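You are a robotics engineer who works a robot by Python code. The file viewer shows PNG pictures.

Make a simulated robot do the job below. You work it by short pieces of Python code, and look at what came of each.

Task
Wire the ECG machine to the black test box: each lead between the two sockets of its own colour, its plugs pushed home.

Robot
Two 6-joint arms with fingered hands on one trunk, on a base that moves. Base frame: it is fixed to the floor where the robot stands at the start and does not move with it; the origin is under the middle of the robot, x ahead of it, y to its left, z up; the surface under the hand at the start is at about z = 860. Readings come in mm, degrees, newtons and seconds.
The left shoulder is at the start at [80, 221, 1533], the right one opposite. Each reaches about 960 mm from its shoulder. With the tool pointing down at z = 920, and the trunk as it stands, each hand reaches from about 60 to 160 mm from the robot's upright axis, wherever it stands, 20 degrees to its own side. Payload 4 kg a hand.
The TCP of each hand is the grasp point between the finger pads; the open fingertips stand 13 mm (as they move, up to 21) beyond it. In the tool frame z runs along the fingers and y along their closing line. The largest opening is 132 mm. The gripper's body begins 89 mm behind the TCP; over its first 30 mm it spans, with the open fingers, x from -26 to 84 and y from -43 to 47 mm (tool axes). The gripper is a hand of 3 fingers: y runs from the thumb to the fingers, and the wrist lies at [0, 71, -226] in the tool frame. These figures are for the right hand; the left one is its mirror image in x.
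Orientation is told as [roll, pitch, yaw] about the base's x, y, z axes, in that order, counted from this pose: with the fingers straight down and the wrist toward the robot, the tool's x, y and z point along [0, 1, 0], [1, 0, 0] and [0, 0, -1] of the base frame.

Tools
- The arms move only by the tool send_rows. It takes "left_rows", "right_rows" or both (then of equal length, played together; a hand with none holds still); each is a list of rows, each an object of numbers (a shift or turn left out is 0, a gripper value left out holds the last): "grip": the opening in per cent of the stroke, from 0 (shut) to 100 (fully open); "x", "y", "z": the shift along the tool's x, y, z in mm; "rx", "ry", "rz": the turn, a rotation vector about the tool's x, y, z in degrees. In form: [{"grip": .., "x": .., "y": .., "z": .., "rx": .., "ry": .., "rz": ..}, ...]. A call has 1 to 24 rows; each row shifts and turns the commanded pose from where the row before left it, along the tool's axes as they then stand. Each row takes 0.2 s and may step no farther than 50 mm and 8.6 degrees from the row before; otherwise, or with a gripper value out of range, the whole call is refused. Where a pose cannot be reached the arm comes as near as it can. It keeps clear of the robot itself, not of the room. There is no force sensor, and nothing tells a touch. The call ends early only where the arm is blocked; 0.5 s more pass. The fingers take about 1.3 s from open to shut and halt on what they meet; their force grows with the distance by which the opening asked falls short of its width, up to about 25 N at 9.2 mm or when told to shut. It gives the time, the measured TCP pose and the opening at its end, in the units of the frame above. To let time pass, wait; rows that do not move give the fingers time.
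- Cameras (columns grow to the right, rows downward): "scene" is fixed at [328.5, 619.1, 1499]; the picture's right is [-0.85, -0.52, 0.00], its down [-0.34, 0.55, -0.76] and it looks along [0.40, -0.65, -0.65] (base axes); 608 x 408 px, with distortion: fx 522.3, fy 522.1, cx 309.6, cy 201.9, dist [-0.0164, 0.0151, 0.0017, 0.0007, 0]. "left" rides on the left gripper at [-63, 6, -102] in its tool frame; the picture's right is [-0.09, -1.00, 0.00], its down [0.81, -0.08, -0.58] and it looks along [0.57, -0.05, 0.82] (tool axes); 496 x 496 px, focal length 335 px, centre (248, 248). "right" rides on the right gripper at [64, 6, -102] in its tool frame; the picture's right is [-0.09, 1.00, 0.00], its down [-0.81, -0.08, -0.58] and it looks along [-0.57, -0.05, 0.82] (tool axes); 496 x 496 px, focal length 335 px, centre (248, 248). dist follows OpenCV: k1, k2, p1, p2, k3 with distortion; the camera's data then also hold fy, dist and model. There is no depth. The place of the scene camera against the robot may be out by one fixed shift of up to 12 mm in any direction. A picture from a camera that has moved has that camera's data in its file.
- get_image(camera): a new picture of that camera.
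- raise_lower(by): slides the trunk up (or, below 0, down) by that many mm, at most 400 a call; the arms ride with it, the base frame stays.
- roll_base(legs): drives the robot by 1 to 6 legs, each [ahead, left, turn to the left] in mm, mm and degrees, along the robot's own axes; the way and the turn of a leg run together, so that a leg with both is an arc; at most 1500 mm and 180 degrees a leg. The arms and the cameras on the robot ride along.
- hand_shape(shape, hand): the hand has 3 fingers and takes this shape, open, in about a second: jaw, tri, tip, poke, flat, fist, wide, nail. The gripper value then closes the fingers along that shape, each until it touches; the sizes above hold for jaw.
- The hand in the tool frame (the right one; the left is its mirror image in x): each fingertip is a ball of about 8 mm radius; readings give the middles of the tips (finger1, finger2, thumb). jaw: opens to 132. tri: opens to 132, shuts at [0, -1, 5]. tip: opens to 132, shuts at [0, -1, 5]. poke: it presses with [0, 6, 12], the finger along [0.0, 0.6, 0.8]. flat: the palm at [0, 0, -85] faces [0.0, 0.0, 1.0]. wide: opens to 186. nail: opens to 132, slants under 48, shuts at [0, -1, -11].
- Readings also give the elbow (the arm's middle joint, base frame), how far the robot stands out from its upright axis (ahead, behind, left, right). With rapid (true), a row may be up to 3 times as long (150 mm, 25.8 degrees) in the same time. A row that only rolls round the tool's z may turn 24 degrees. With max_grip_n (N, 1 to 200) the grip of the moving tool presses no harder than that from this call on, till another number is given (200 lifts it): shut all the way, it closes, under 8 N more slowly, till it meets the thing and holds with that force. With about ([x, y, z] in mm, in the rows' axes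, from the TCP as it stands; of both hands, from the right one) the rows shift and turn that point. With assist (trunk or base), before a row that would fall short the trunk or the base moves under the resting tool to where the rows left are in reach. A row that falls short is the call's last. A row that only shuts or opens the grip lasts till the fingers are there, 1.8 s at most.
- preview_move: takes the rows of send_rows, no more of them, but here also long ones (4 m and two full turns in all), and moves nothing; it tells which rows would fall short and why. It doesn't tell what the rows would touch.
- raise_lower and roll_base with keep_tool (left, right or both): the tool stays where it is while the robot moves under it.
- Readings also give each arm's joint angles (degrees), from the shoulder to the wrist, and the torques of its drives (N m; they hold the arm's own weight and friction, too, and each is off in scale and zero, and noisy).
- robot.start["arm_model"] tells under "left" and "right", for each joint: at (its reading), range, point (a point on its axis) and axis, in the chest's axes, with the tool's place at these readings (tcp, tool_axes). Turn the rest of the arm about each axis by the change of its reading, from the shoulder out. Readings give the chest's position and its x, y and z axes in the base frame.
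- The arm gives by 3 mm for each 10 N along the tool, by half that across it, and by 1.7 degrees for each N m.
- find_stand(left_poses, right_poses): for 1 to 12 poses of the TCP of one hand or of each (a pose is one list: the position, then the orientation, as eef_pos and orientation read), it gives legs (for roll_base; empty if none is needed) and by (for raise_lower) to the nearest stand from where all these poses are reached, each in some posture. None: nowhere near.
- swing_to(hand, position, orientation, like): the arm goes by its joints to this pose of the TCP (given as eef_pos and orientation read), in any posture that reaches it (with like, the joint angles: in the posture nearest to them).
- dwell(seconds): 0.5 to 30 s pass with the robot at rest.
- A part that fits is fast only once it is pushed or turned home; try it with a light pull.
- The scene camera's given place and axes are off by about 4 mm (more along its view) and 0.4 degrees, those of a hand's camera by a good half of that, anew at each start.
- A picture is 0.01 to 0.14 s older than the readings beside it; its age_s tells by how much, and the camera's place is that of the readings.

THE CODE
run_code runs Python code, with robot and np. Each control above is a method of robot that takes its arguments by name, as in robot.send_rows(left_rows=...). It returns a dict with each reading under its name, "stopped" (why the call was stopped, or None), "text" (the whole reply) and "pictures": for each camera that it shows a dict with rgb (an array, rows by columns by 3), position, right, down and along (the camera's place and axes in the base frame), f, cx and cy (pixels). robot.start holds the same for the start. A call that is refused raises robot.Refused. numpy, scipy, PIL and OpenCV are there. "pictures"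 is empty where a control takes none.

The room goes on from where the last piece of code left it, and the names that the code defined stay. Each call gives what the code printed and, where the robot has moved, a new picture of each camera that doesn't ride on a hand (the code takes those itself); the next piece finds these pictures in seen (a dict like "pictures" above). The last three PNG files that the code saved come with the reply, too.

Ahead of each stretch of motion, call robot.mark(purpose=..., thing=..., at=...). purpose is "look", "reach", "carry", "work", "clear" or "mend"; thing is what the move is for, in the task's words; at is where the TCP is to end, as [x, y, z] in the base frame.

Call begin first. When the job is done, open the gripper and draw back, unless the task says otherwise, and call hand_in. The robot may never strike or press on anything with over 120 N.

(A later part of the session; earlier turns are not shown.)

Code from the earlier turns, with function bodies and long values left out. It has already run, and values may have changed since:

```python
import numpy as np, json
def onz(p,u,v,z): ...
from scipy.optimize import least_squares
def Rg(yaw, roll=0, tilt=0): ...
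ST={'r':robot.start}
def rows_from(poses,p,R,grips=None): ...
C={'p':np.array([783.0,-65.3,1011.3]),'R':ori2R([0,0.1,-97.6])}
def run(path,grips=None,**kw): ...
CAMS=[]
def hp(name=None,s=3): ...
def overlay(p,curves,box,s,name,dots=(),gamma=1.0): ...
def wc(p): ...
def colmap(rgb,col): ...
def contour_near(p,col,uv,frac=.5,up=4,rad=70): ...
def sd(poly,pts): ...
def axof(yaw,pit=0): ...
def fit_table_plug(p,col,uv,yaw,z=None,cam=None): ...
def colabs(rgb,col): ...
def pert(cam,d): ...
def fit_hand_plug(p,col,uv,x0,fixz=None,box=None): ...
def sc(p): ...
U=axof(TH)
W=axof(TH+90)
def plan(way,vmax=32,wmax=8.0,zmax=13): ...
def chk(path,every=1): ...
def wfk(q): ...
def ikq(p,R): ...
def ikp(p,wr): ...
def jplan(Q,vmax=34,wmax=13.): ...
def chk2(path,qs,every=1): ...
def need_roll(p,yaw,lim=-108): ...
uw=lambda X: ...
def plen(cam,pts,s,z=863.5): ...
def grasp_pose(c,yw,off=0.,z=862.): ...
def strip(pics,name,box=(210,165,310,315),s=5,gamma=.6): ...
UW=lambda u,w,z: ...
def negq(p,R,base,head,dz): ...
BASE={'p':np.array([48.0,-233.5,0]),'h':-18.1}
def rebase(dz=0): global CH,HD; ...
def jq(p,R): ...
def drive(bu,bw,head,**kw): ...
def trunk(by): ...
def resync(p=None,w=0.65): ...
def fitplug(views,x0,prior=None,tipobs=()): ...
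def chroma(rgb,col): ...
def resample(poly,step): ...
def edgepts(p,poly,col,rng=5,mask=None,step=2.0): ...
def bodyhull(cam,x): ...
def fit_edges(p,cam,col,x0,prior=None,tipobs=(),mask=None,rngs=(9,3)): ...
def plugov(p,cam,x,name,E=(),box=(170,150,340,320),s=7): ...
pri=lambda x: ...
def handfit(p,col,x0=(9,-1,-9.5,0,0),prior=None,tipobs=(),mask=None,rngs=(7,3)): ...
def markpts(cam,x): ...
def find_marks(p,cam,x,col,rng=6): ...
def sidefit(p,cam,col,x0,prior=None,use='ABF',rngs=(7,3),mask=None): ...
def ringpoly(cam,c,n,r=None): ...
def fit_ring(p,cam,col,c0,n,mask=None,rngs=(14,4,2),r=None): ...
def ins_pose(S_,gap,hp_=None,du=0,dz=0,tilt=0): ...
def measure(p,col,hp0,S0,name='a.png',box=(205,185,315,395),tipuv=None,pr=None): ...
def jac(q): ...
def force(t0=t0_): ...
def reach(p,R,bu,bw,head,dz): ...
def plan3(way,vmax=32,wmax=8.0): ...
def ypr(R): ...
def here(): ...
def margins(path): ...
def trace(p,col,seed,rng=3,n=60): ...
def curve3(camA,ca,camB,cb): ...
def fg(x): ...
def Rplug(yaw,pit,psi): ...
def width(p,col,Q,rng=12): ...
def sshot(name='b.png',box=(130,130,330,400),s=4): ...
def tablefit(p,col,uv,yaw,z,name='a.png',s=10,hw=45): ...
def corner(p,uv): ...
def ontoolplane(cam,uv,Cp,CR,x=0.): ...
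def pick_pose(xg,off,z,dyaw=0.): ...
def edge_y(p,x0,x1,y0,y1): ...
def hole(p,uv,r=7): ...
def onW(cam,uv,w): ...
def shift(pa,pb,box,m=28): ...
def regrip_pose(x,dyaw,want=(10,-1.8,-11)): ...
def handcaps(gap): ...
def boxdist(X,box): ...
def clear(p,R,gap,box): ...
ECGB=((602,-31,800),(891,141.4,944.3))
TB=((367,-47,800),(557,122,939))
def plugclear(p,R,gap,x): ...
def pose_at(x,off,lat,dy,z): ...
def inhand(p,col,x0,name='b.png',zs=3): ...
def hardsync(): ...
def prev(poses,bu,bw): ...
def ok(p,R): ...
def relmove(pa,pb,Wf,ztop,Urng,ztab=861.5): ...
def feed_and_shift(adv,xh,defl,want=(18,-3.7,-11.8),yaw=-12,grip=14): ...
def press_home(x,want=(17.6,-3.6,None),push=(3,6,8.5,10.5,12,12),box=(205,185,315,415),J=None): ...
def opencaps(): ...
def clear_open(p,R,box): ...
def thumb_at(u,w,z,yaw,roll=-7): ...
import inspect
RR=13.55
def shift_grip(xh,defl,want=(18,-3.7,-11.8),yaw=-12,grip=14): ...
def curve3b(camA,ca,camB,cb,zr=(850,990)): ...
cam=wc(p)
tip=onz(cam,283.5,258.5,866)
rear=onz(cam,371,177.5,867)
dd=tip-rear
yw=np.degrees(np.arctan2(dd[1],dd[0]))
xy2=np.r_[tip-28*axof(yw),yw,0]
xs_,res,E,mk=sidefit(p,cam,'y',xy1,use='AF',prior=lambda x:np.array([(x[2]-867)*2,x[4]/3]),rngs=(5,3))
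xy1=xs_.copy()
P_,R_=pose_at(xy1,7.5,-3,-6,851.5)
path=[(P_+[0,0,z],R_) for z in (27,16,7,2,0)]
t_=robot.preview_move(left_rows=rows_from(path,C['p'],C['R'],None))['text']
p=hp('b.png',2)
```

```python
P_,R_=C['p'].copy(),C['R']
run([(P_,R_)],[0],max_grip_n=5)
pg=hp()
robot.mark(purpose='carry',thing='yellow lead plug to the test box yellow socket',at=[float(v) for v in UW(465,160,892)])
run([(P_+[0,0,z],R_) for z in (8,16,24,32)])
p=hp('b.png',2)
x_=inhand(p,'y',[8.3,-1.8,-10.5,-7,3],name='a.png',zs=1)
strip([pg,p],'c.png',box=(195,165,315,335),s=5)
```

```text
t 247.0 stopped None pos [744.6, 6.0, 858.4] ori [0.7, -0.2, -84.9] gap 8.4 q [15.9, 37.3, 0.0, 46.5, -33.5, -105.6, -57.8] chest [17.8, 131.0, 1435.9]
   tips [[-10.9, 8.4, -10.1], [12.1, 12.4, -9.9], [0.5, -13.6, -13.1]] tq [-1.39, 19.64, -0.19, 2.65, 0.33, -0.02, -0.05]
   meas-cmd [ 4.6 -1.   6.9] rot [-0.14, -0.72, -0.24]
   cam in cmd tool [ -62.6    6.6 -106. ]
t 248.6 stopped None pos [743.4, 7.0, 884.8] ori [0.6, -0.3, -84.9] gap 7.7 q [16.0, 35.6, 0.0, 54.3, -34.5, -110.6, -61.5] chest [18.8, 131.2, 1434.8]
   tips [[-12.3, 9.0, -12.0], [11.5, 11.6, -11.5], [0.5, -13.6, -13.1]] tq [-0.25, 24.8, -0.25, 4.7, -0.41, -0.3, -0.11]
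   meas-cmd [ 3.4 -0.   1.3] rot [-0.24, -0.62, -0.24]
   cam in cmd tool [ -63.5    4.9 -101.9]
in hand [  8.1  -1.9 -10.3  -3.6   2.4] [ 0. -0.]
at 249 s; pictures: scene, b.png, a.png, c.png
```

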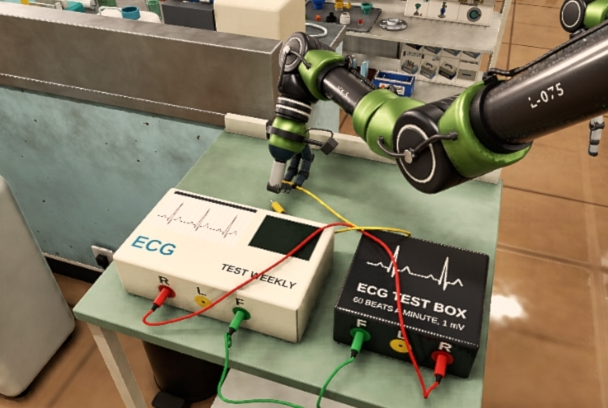

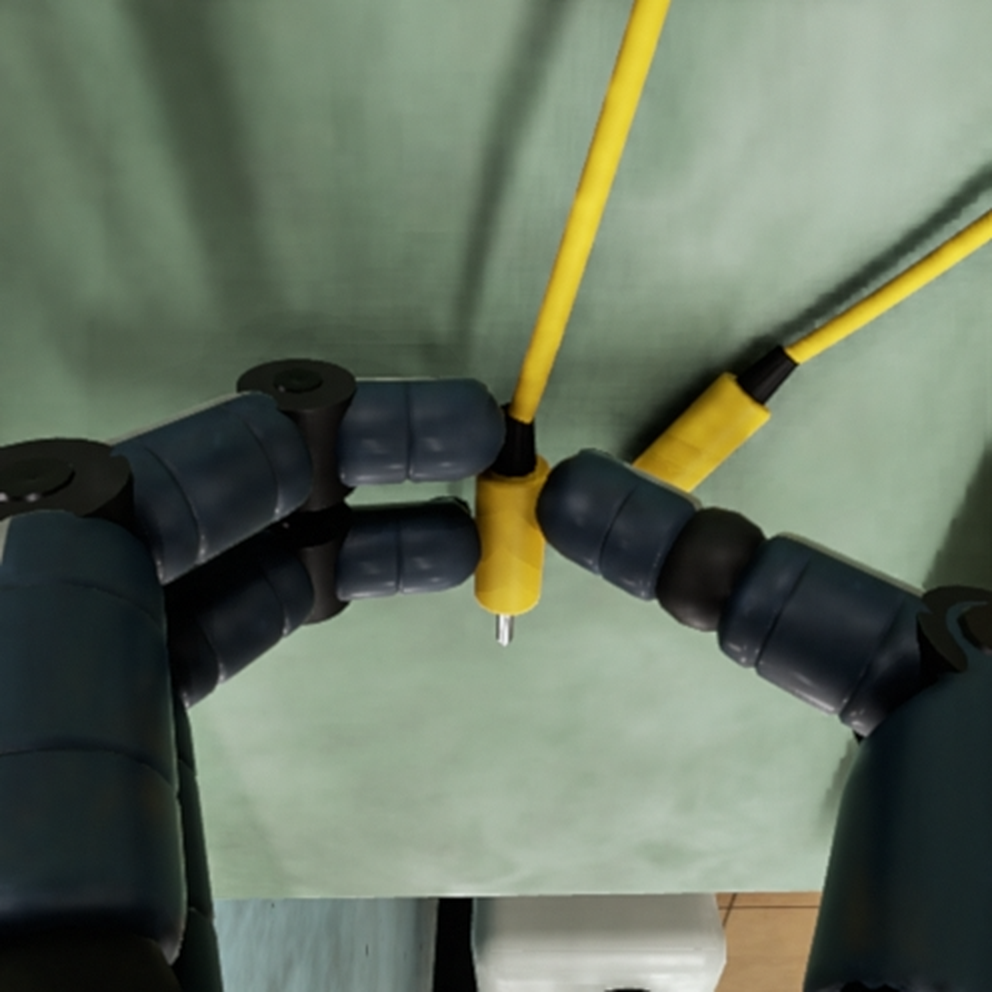

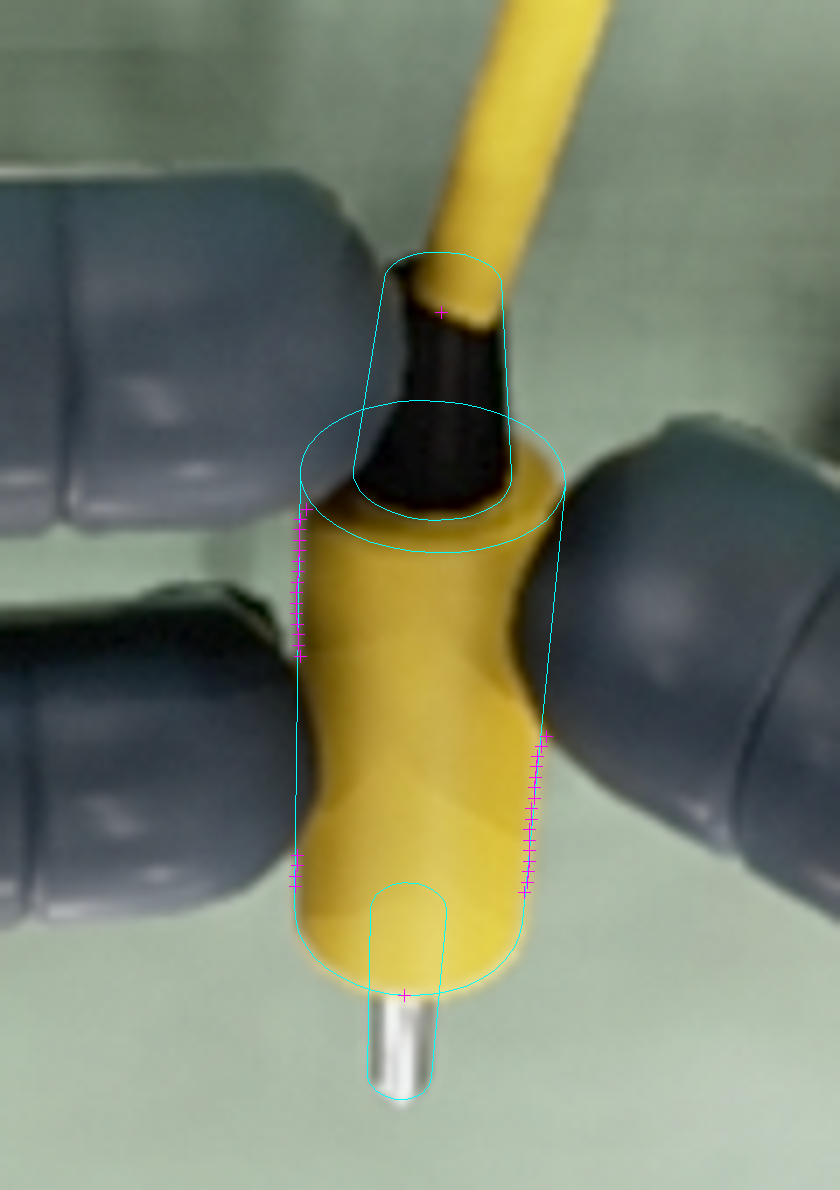

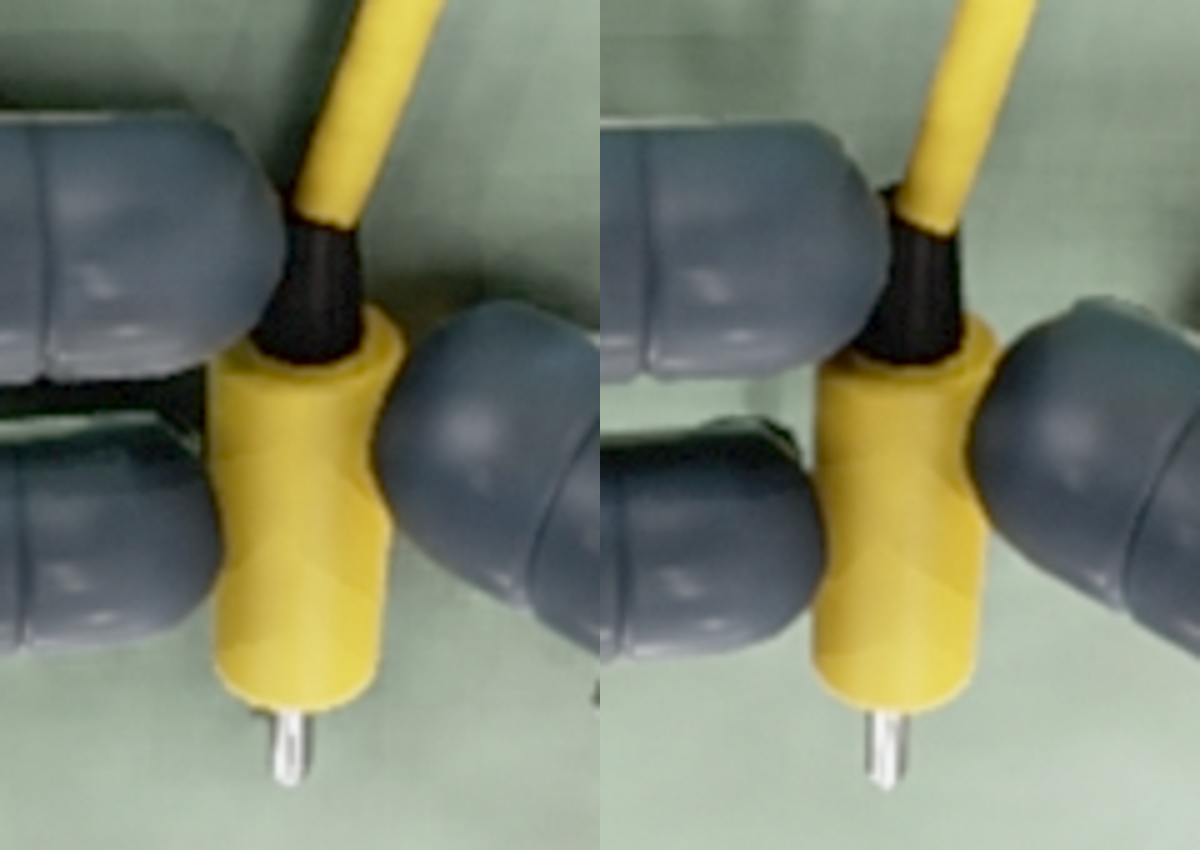

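```python
for i in range(71,len(CAMS)):
    c_=CAMS[i]; print(i,np.round(uw(c_['C'][0])),round(c_['C'][0][2]),c_['tips'].tolist())
strip([CAMS[i] for i in (76,77,78,96,len(CAMS)-1)],'c.png',box=(215,185,295,335),s=4)
```

```text
71 [525. 157.] 959 [[-11.6, 23.3, -11.2], [11.2, 24.3, -11.4], [-0.5, -25.1, -12.1]]
72 [ 712. -267.] 985 [[-12.1, 21.8, -11.1], [11.9, 21.6, -10.9], [-0.8, -23.1, -12.0]]
73 [ 711. -255.] 860 [[-11.9, 18.1, -11.1], [12.1, 17.8, -11.2], [0.1, -19.3, -11.8]]
74 [ 711. -257.] 856 [[-11.7, 10.6, -11.1], [12.3, 11.4, -11.2], [0.5, -11.2, -12.4]]
75 [ 712. -257.] 851 [[-12.4, 11.0, -11.2], [12.4, 10.7, -10.8], [-0.5, -13.0, -13.5]]
76 [475. -15.] 1005 [[-11.9, 10.7, -11.0], [12.4, 10.7, -10.8], [-0.2, -13.3, -11.4]]
77 [478. 213.] 1002 [[-11.9, 10.7, -11.0], [12.4, 10.7, -10.8], [-0.2, -13.3, -11.4]]
78 [408. 172.] 893 [[-11.9, 10.7, -11.0], [12.4, 10.7, -10.8], [-0.2, -13.3, -11.4]]
79 [409. 162.] 893 [[-11.9, 10.7, -11.0], [12.4, 10.7, -10.8], [-0.2, -13.3, -11.4]]
80 [409. 154.] 892 [[-11.9, 10.7, -11.0], [12.4, 10.7, -10.8], [-0.2, -13.3, -11.4]]
81 [410. 149.] 892 [[-11.9, 10.7, -11.0], [11.4, 10.9, -9.6], [-0.2, -13.3, -11.4]]
82 [411. 158.] 889 [[-12.5, 17.0, -11.2], [12.3, 16.7, -11.1], [-0.7, -19.0, -12.1]]
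83 [412. 160.] 889 [[-12.2, 4.8, -12.1], [12.0, 9.9, -10.9], [-0.2, -8.3, -13.0]]
84 [412. 148.] 889 [[-12.2, 4.8, -12.1], [11.9, 11.3, -10.1], [0.1, -5.7, -14.9]]
85 [412. 144.] 890 [[-11.9, 6.3, -11.2], [12.1, 11.4, -8.9], [0.8, -5.9, -14.4]]
86 [412. 156.] 890 [[-11.9, 6.3, -11.2], [12.1, 11.4, -8.9], [-0.5, -6.7, -14.1]]
87 [426. 162.] 992 [[-11.8, 23.5, -11.2], [12.4, 22.4, -10.6], [0.0, -23.8, -12.0]]
88 [771. -85.] 1008 [[-11.8, 23.5, -11.2], [12.4, 22.4, -10.6], [0.0, -23.8, -12.0]]
89 [732. -72.] 884 [[-11.5, 73.8, 4.5], [11.6, 73.9, 6.2], [0.0, -74.6, 4.1]]
90 [ 786. -184.] 884 [[-11.5, 73.8, 4.5], [11.6, 73.9, 6.2], [0.0, -74.6, 4.1]]
91 [ 826. -140.] 880 [[-12.4, 18.9, -11.2], [11.9, 17.7, -10.3], [0.7, -20.3, -11.7]]
92 [ 826. -140.] 858 [[-12.4, 18.9, -11.2], [11.9, 17.7, -10.3], [0.7, -20.3, -11.7]]
93 [ 825. -142.] 852 [[-12.1, 10.7, -10.5], [11.8, 11.3, -10.7], [0.1, -14.2, -12.7]]
94 [ 820. -128.] 1095 [[-12.1, 10.7, -10.5], [11.8, 11.3, -10.7], [0.7, -13.1, -12.3]]
95 [ 820. -128.] 1095 [[-12.1, 10.7, -10.5], [11.8, 11.3, -10.7], [0.7, -13.1, -12.3]]
96 [805. 198.] 1000 [[-12.1, 10.7, -10.5], [11.8, 11.3, -10.7], [0.7, -13.1, -12.3]]
97 [805. 191.] 892 [[-12.1, 10.7, -10.5], [11.8, 11.3, -10.7], [0.7, -13.1, -12.3]]
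98 [806. 181.] 889 [[-12.1, 10.7, -10.5], [11.8, 11.3, -10.7], [0.7, -13.1, -12.3]]
99 [805. 172.] 890 [[-12.1, 10.7, -10.5], [11.8, 11.3, -10.7], [0.7, -13.1, -12.3]]
100 [806. 168.] 888 [[-12.1, 10.7, -10.5], [11.8, 11.3, -10.7], [0.7, -13.1, -12.3]]
101 [806. 163.] 889 [[-12.1, 10.7, -10.5], [11.8, 11.3, -10.7], [0.7, -13.1, -12.3]]
102 [807. 176.] 888 [[-11.7, 17.1, -11.3], [12.1, 16.6, -10.6], [-1.2, -18.6, -11.6]]
103 [807. 177.] 888 [[-12.0, 6.4, -9.7], [12.1, 11.9, -10.8], [0.6, -14.3, -12.2]]
104 [807. 162.] 888 [[-11.8, 1.3, -12.2], [11.6, 9.7, -11.5], [0.6, -9.9, -13.9]]
105 [807. 172.] 888 [[-11.8, 1.3, -12.2], [11.9, 8.8, -12.0], [0.6, -9.9, -13.9]]
106 [807. 169.] 1013 [[-11.8, 22.8, -9.7], [11.7, 22.6, -11.5], [0.0, -24.5, -12.4]]
107 [807. -81.] 1013 [[-11.8, 22.8, -9.7], [11.7, 22.6, -11.5], [0.0, -24.5, -12.4]]
108 [ 723. -151.] 886 [[-12.2, 19.3, -11.3], [12.2, 19.2, -10.8], [0.0, -18.6, -11.6]]
109 [ 723. -159.] 852 [[-11.6, 18.1, -11.7], [12.2, 19.2, -10.8], [-0.1, -18.7, -13.0]]
110 [ 723. -159.] 852 [[-10.9, 8.4, -10.1], [12.1, 12.4, -9.9], [0.5, -13.6, -13.1]]
111 [ 723. -159.] 884 [[-12.3, 9.0, -12.0], [11.5, 11.6, -11.5], [0.5, -13.6, -13.1]]
at 249 s; pictures: c.png
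```

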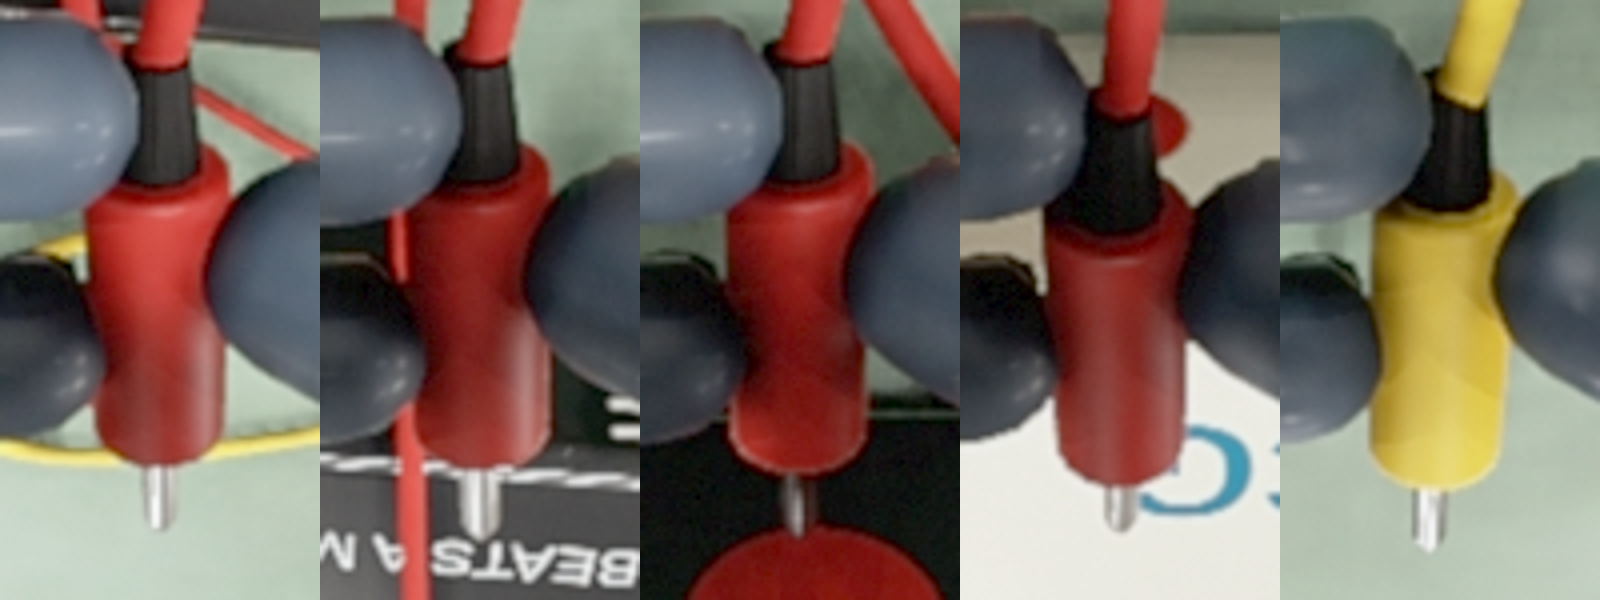

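```python
StL=UW(465.5,123,901.8); HP=np.array(x_)
for bw in (290,310,330,350):
    o=[]
    for (P_,R_) in [(UW(520,178,1050),Rg(-171)),ins_pose(StL,14,HP,tilt=0),(UW(466,160,889),Rg(-179)),(UW(466,144,889),Rg(-179)),(UW(466,155,1000),Rg(-179))]:
        q_,m=reach(P_,R_,45,bw,-45.8,-97); o.append((round(m),round(np.sin(np.radians(q_[0]))*np.sin(np.radians(-q_[1])),3),round(q_[0]),round(q_[1])))
    print(bw,o)
path=plan3([here(),(UW(700,-145,965),-112,0,0),(UW(620,-100,1050),-145,0,0),(UW(525,-25,1065),-170,0,0)],vmax=32,wmax=8)
print(len(path),margins(path),[round(clear(a,b,10,ECGB)) for a,b in path])
t_=robot.preview_move(left_rows=rows_from(path,C['p'],C['R'],None))['text']; print(t_)
```

```text
290 [(0, np.float64(0.057), 17, -11), (16, np.float64(0.046), 6, -29), (17, np.float64(0.047), 6, -28), (19, np.float64(0.024), 3, -26), (2, np.float64(0.031), 5, -21)]
310 [(2, np.float64(0.037), 14, -9), (18, np.float64(0.018), 2, -26), (19, np.float64(0.019), 3, -25), (21, np.float64(0.003), 0, -23), (4, np.float64(0.01), 2, -18)]
330 [(4, np.float64(0.021), 11, -7), (20, np.float64(-0.003), 0, -23), (21, np.float64(-0.001), 0, -22), (23, np.float64(-0.012), -2, -20), (7, np.float64(-0.003), -1, -15)]
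350 [(7, np.float64(0.01), 8, -4), (22, np.float64(-0.017), -3, -20), (23, np.float64(-0.014), -2, -19), (25, np.float64(-0.021), -4, -17), (9, np.float64(-0.011), -3, -13)]
14 [5.0, 4.0, 4.0, 4.0, 5.0, 6.0, 6.0, 5.0, 6.0, 7.0, 7.0, 8.0, 7.0, 5.0] [61, 62, 67, 77, 91, 102, 112, 120, 124, 124, 124, 128, 133, 137]
every row is in reach
left fingertips at the last pose, as now bent (base frame): [[506.0, 105.0, 1075.0], [509.0, 81.0, 1075.0], [531.0, 97.0, 1077.0]]
at 249 s; pictures: scene
```

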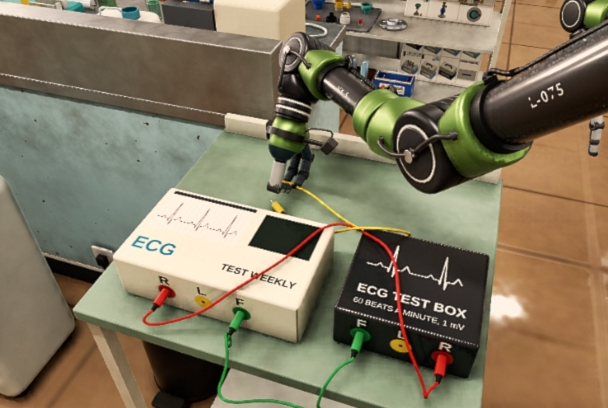

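```python
run(path)
p=hp('a.png',2); q=sshot('b.png',box=(200,60,520,408),s=3); print(ST['r']['left_elbow'])
```

```text
t 251.9 stopped None pos [517.7, 92.8, 1066.5] ori [0.3, 0.9, -170.1] gap 7.6 q [10.9, -5.1, 0.0, 143.9, -28.2, -104.9, -151.0] chest [17.4, 129.2, 1436.6]
   tips [[-12.3, 9.0, -12.0], [11.5, 11.6, -11.5], [0.1, -12.9, -13.3]] tq [0.76, 7.23, -0.46, 3.97, -0.15, 0.14, -0.05]
   meas-cmd [ 0.5 -0.5  1.5] rot [-0.14, -0.94, -0.1]
   cam in cmd tool [ -64.2    8.6 -100. ]
[235.2, 229.5, 1058.0]
at 252 s; pictures: scene, a.png, b.png
```

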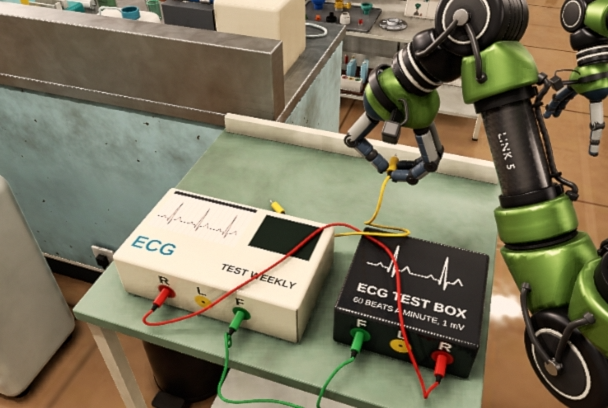

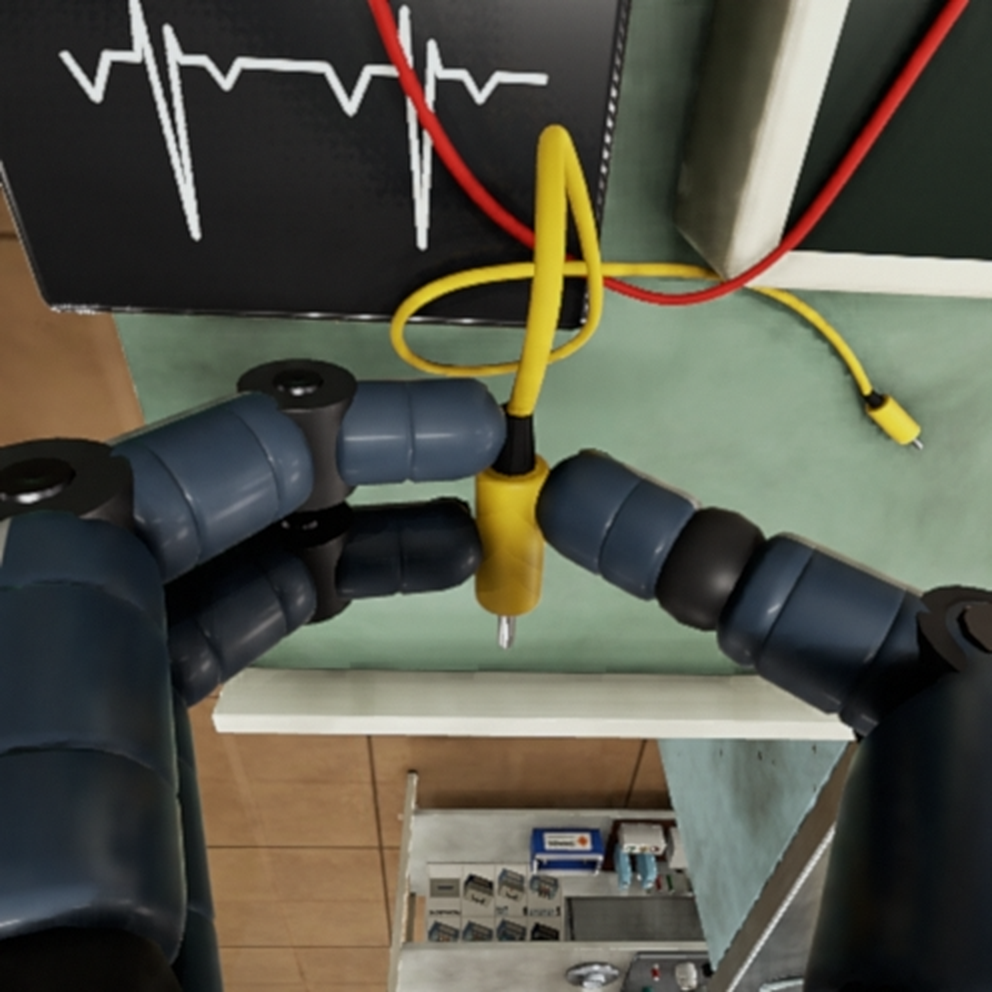

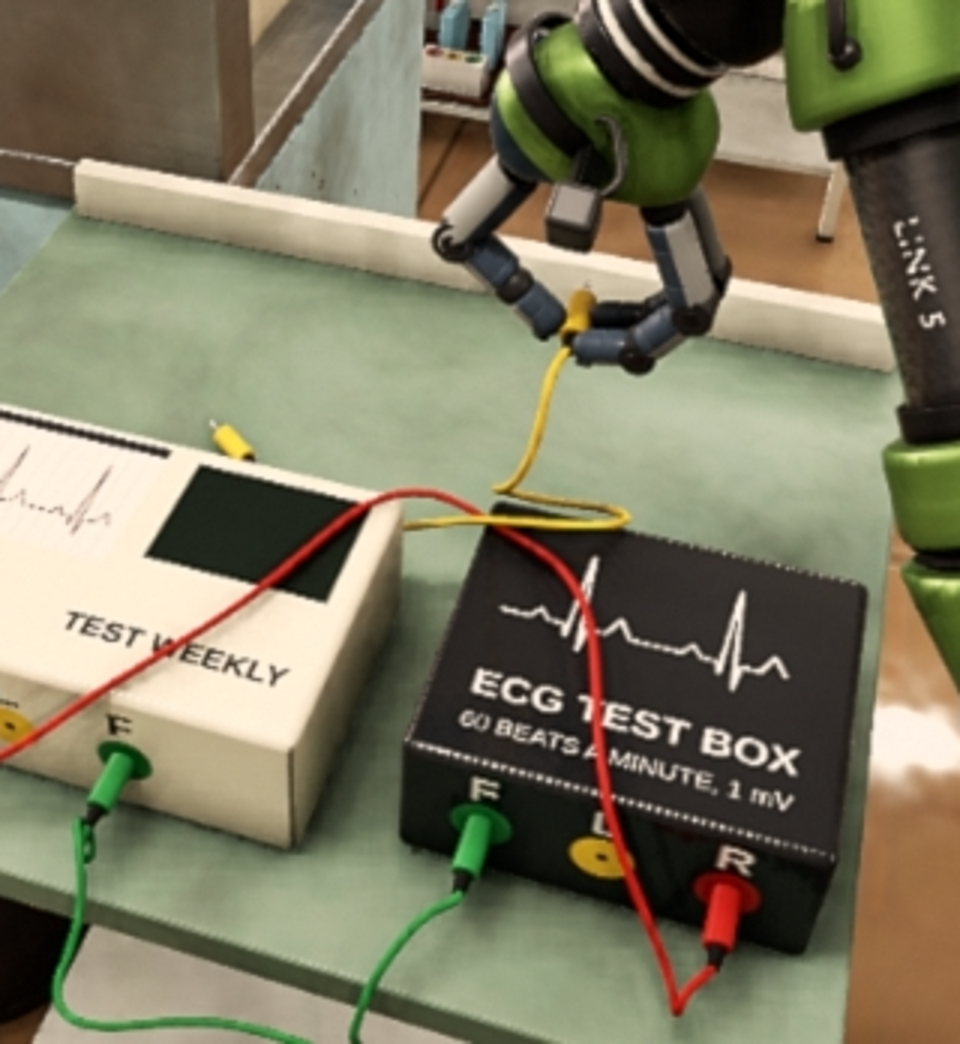

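```python
print(uw(BASE['p']))
drive(45,335,BASE['h'])
p=hp('a.png',2); q=sshot('b.png',box=(200,60,520,408),s=3); print(uw(C['p']),C['p'][2])
```

```text
(41.6, 132.3)
t 255.3 stopped None pos [475.2, 290.2, 1065.8] ori [0.4, 0.4, -170.1] gap 7.1 q [11.2, -4.9, 0.0, 143.8, -27.6, -105.2, -151.0] chest [-23.0, 327.9, 1436.0]
   tips [[-12.3, 9.0, -12.0], [11.5, 11.6, -11.5], [0.1, -12.9, -13.3]] tq [0.23, 6.2, -0.7, 3.91, -0.13, 0.03, -0.13]
   base [-28.2, 329.8, -45.6] (46.4, 327.7)
rebase [[ 3.2 -5.2  0. ]
 [-1.1  0.7  0.1]
 [-1.1  2.3 -2.1]
 [-1.1  2.3 -2.1]] 0.019287788083491547
   cam in cmd tool [-65.7   6.4 -99.9]
(527.9, 176.4) 1065.0
at 255 s; pictures: scene, a.png, b.png
```

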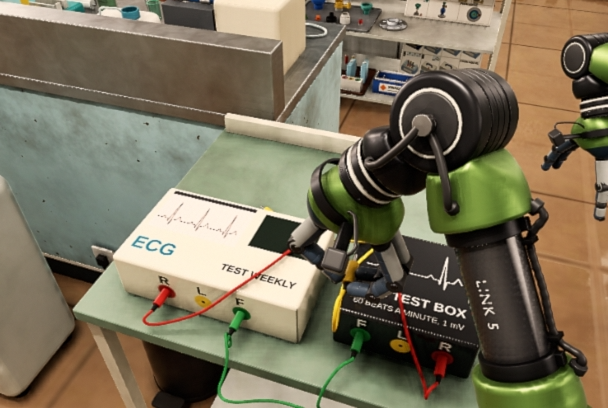

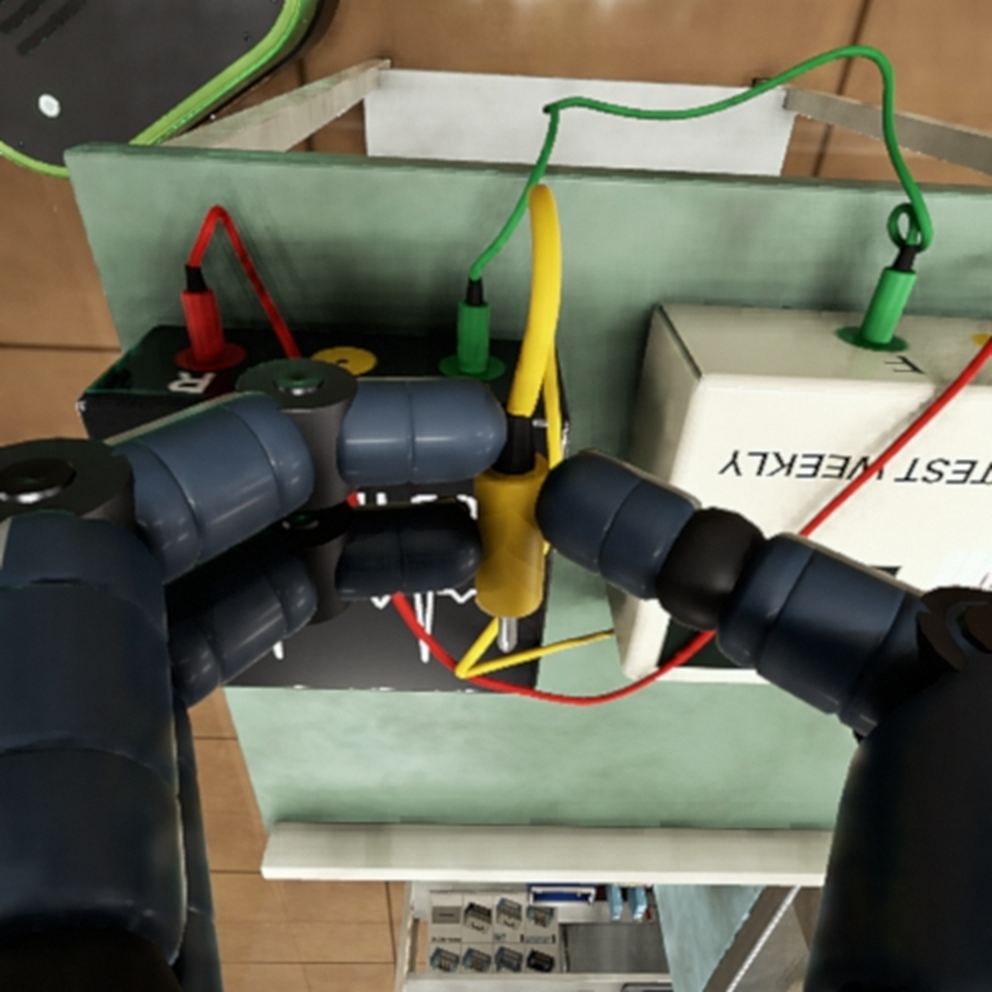

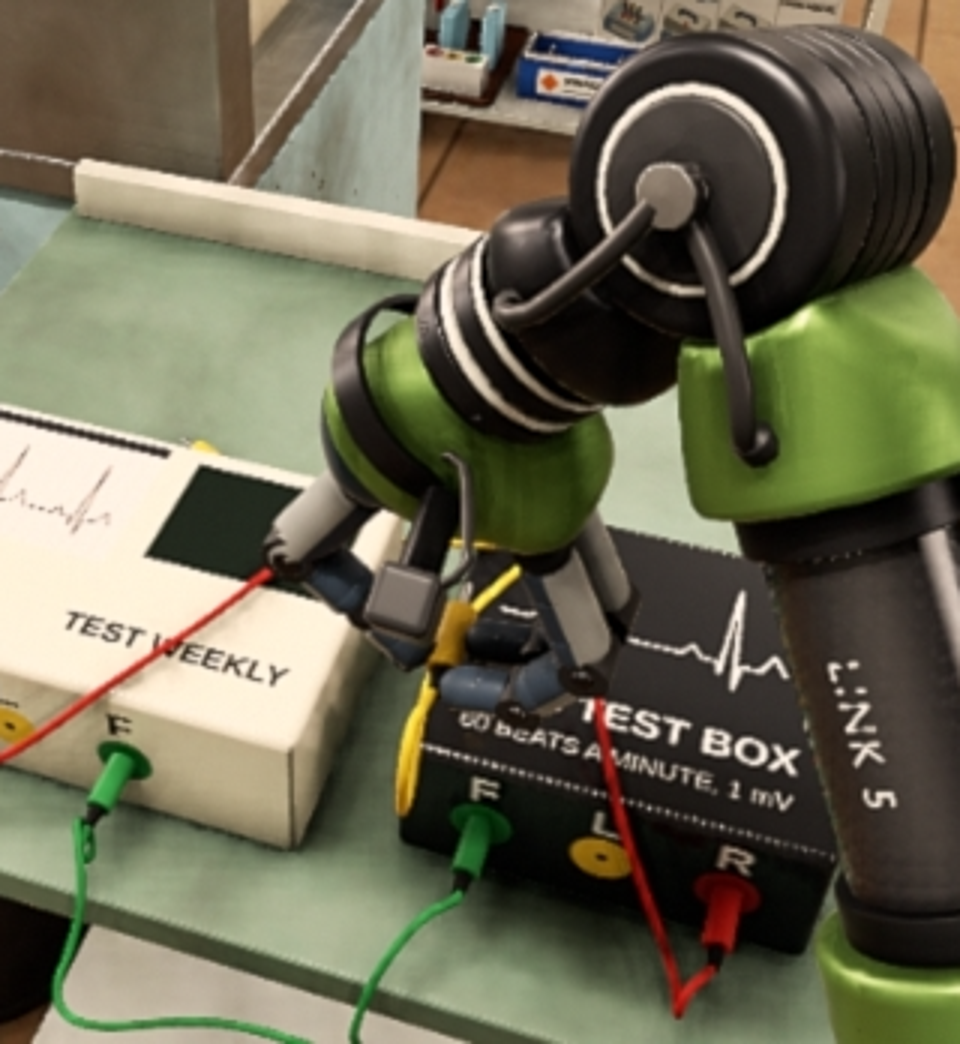

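```python
print('y2 now',uw(onz(sc(q),266.5,209,872)))
HP=inhand(p,'y',x_,name='c.png',zs=1)
cam=wc(p); c_,e,E=fit_ring(p,cam,'y',StL,W,mask=lambda q_: q_[1]<181 and q_[0]>163,rngs=(9,3,2)); print('ring',uw(c_),c_[2],e,len(E))
print('face pts',[ (uw(onz(cam,*uv,901.8))) for uv in ((171.5,180),(235.5,184.5),(105,178))])
pI,RI=ins_pose(StL,14,HP,tilt=0); print(uw(pI),pI[2],ypr(RI))
```

```text
y2 now (748.3, -105.7)
in hand [ 8.6 -2.1 -9.8 -5.2 -2. ] [-0.  0.]
ring (465.4, 122.9) 906.7487447666974 0.009300472091707493 3
face pts [(464.7, 120.4), (518.8, 118.5), (409.1, 119.9)]
(464.2, 173.7) 891.0267322131818 [-172.3    0.     0. ]
at 255 s; pictures: c.png
```

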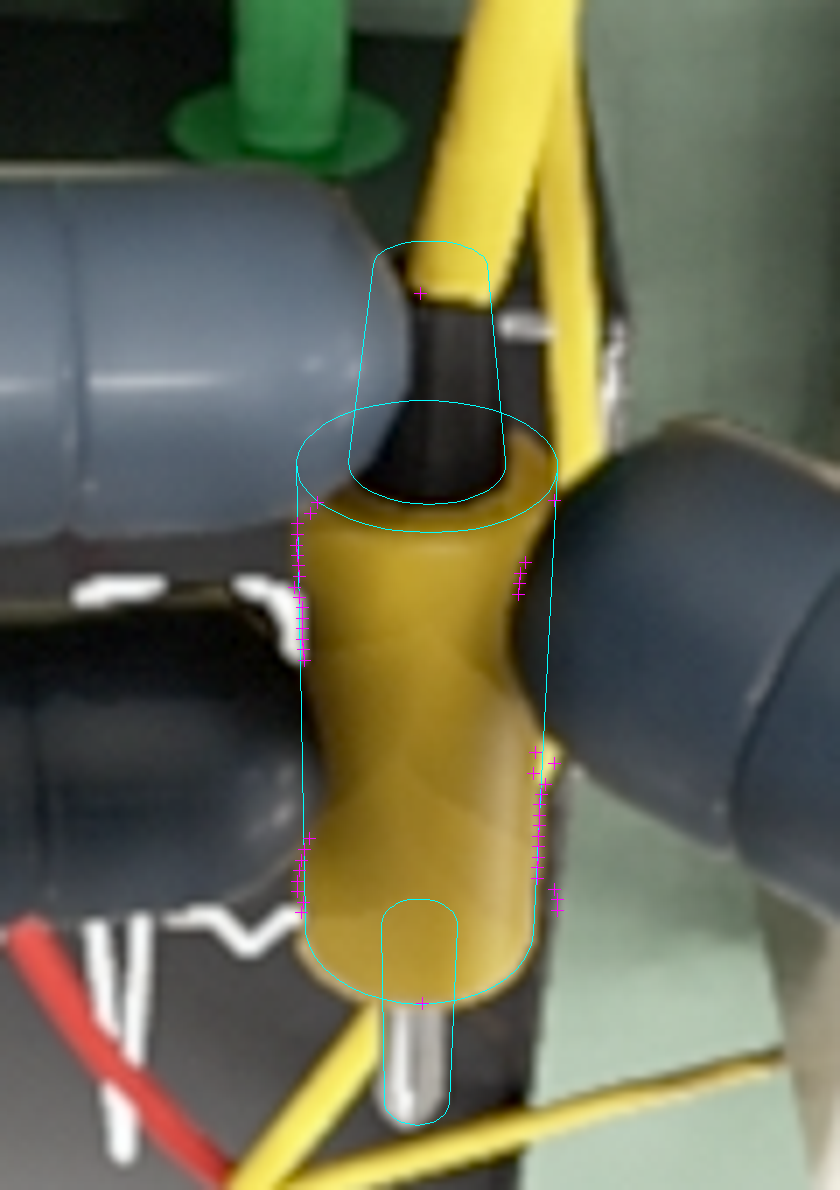

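```python
HP=np.array([8.5,-2.0,-9.6,-4.3,0.]); StL=UW(464.8,122,901.0)
pI,RI=ins_pose(StL,14,HP,tilt=0); yI=ypr(RI)[0]
path=plan3([here(),(UW(478,176,1005),yI,0,0),(pI+[0,0,48]+W*1,yI,0,0),(pI,yI,0,0)],vmax=32)
print(margins(path),[round(clear(a,b,10,TB)) for a,b in path]); t_=robot.preview_move(left_rows=rows_from(path,C['p'],C['R'],None))['text']; print(t_)
assert 'fall short' not in t_
run(path)
p=hp('b.png',2); x,Sm,d=measure(p,'y',HP,StL)
```

```text
[4.0, 4.0, 5.0, 8.0, 11.0, 15.0, 19.0, 21.0] [128, 112, 89, 64, 42, 32, 30, 28]
every row is in reach
left fingertips at the last pose, as now bent (base frame): [[405.0, 283.0, 902.0], [407.0, 259.0, 902.0], [429.0, 274.0, 904.0]]
t 258.2 stopped None pos [415.6, 269.6, 890.5] ori [0.6, 0.5, -171.5] gap 7.0 q [-1.3, -23.7, 0.0, 126.6, -32.7, -78.6, -124.9] chest [-23.1, 330.4, 1435.7]
   tips [[-12.3, 9.0, -12.0], [12.1, 9.7, -10.6], [0.1, -12.9, -13.3]] tq [0.35, 1.43, -0.51, 5.37, -0.24, 0.06, -0.14]
   meas-cmd [ 2.6 -2.5 -0.9] rot [-0.52, -0.58, -0.15]
   cam in cmd tool [-63.7   4.5 -99.6]
plug [ 8.9 -2.1 -9.8 -5.4 -3. ] [ 0. -0.] ring [ 46.3  -4.2 -13.7] 0.09 26 world (464.2, 126.1) 905.1 
 hole-tip: dU -1.2 dW -9.5 dz 2.5
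at 258 s; pictures: scene, b.png, a.png
```

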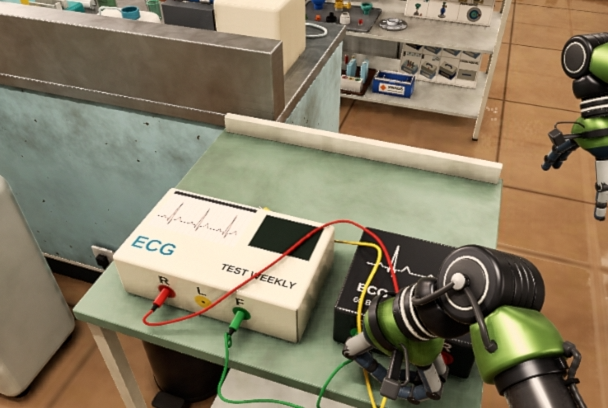

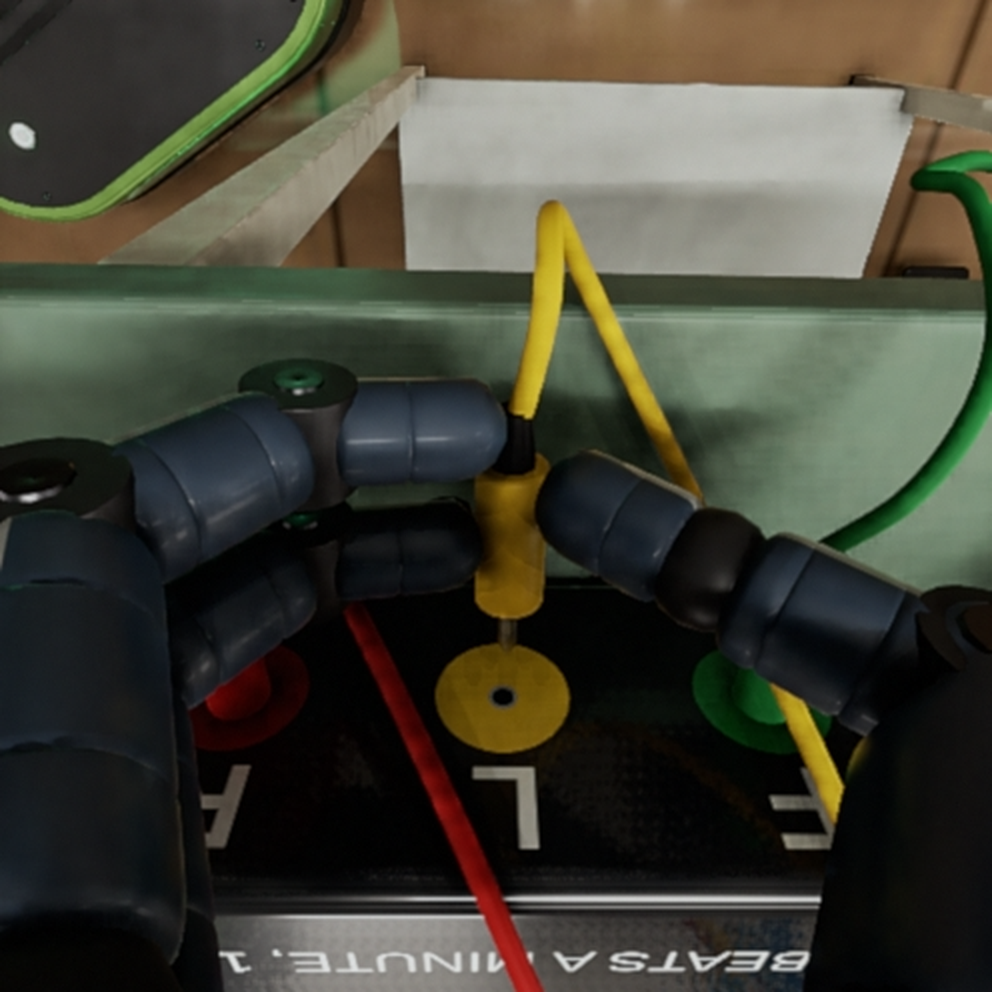

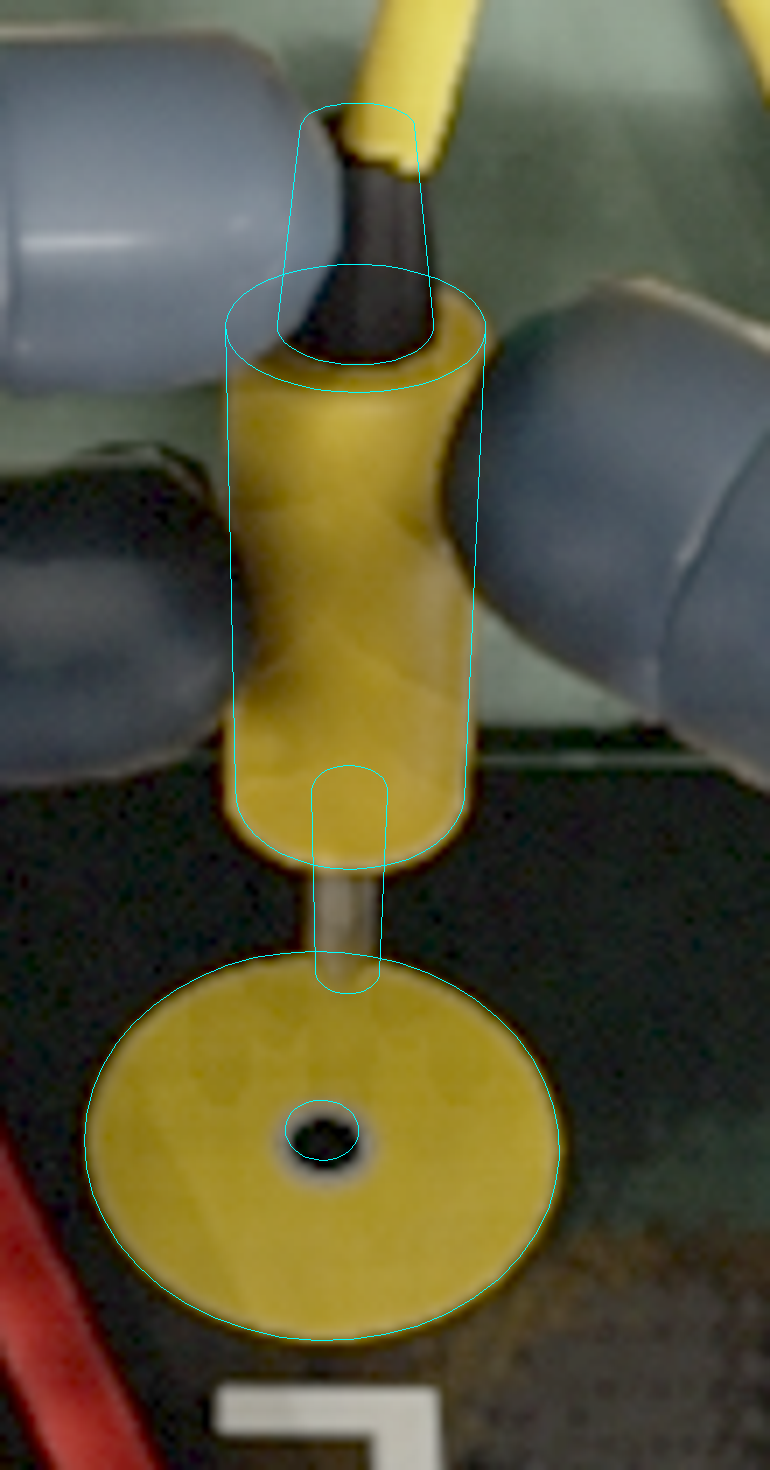

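```python
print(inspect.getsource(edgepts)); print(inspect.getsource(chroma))
def ringfree(p,col,c0,Wf,mask=None,rngs=(8,3,2)):
    cam=wc(p); c=np.array(c0,float); r=RR
    for rng in rngs:
        E=edgepts(p,ringpoly(cam,c,W,r),col,rng,mask,step=1.5); X=np.array([onW(cam,e,Wf) for e in E]); uz=np.c_[X@U,X[:,2]]
        s=least_squares(lambda x:np.r_[np.linalg.norm(uz-x[:2],axis=1)-x[2],(x[2]-RR)*.3],[c@U,c[2],r],loss='cauchy',f_scale=.2); c=UW(s.x[0],Wf,s.x[1]); r=s.x[2]
    return c,r,E
cam=wc(p); EE=[]; cs=[]
for col,uv,mk in (('r',(120,346),lambda q_:(q_[0]>135 and q_[1]>328) or (q_[1]>362 and q_[0]>98)),('y',(251,348),lambda q_:q_[1]>328),('g',(381,348),lambda q_:(q_[0]<365 and q_[1]>327) or (q_[1]>366 and q_[0]<398))):
    c_,r_,E=ringfree(p,col,onW(cam,uv,124),124,mk); print(col,uw(c_),round(c_[2],2),round(r_,2),len(E)); EE.append(E); cs.append(ringpoly(cam,c_,W,r_))
overlay(p,cs,(80,300,430,400),4,'a.png',dots=np.vstack(EE),gamma=.5)
print('cam',uw(cam['position']),cam['position'][2])
for i in (56,57,62,79,80,81,97,98,99,100,101,len(CAMS)-1):
    c_=CAMS[i]; print(i,c_['C'][1].T@(c_['position']-c_['C'][0]),c_['C'][1].T@(c_['tcp']-c_['C'][0]))
```

```text
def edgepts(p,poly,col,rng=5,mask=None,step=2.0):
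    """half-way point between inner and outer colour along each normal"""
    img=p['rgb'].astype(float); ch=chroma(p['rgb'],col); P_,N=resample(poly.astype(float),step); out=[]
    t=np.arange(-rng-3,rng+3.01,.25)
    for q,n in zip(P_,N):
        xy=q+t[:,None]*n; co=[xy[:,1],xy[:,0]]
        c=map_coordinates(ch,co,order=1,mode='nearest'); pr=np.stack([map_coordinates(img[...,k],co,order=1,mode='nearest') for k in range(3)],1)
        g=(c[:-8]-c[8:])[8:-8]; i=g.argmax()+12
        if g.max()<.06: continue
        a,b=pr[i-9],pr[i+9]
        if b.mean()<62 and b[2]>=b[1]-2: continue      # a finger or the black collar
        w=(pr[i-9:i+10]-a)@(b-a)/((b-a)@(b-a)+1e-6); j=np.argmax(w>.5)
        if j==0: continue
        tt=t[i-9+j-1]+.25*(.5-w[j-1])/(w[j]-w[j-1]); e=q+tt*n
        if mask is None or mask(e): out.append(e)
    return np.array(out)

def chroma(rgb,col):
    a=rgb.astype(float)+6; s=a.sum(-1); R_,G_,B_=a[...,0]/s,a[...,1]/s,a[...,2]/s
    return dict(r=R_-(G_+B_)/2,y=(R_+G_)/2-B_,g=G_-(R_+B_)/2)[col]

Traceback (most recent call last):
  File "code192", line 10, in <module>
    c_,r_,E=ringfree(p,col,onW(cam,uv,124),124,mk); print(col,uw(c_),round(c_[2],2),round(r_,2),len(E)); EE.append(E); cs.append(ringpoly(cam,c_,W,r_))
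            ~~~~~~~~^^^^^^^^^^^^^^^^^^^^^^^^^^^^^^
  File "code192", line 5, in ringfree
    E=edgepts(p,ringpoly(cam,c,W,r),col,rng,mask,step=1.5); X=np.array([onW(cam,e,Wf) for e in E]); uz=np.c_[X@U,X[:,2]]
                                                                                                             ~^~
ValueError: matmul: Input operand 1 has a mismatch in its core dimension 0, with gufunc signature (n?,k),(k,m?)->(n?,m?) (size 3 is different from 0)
at 258 s; pictures: none, as the robot has not moved
```

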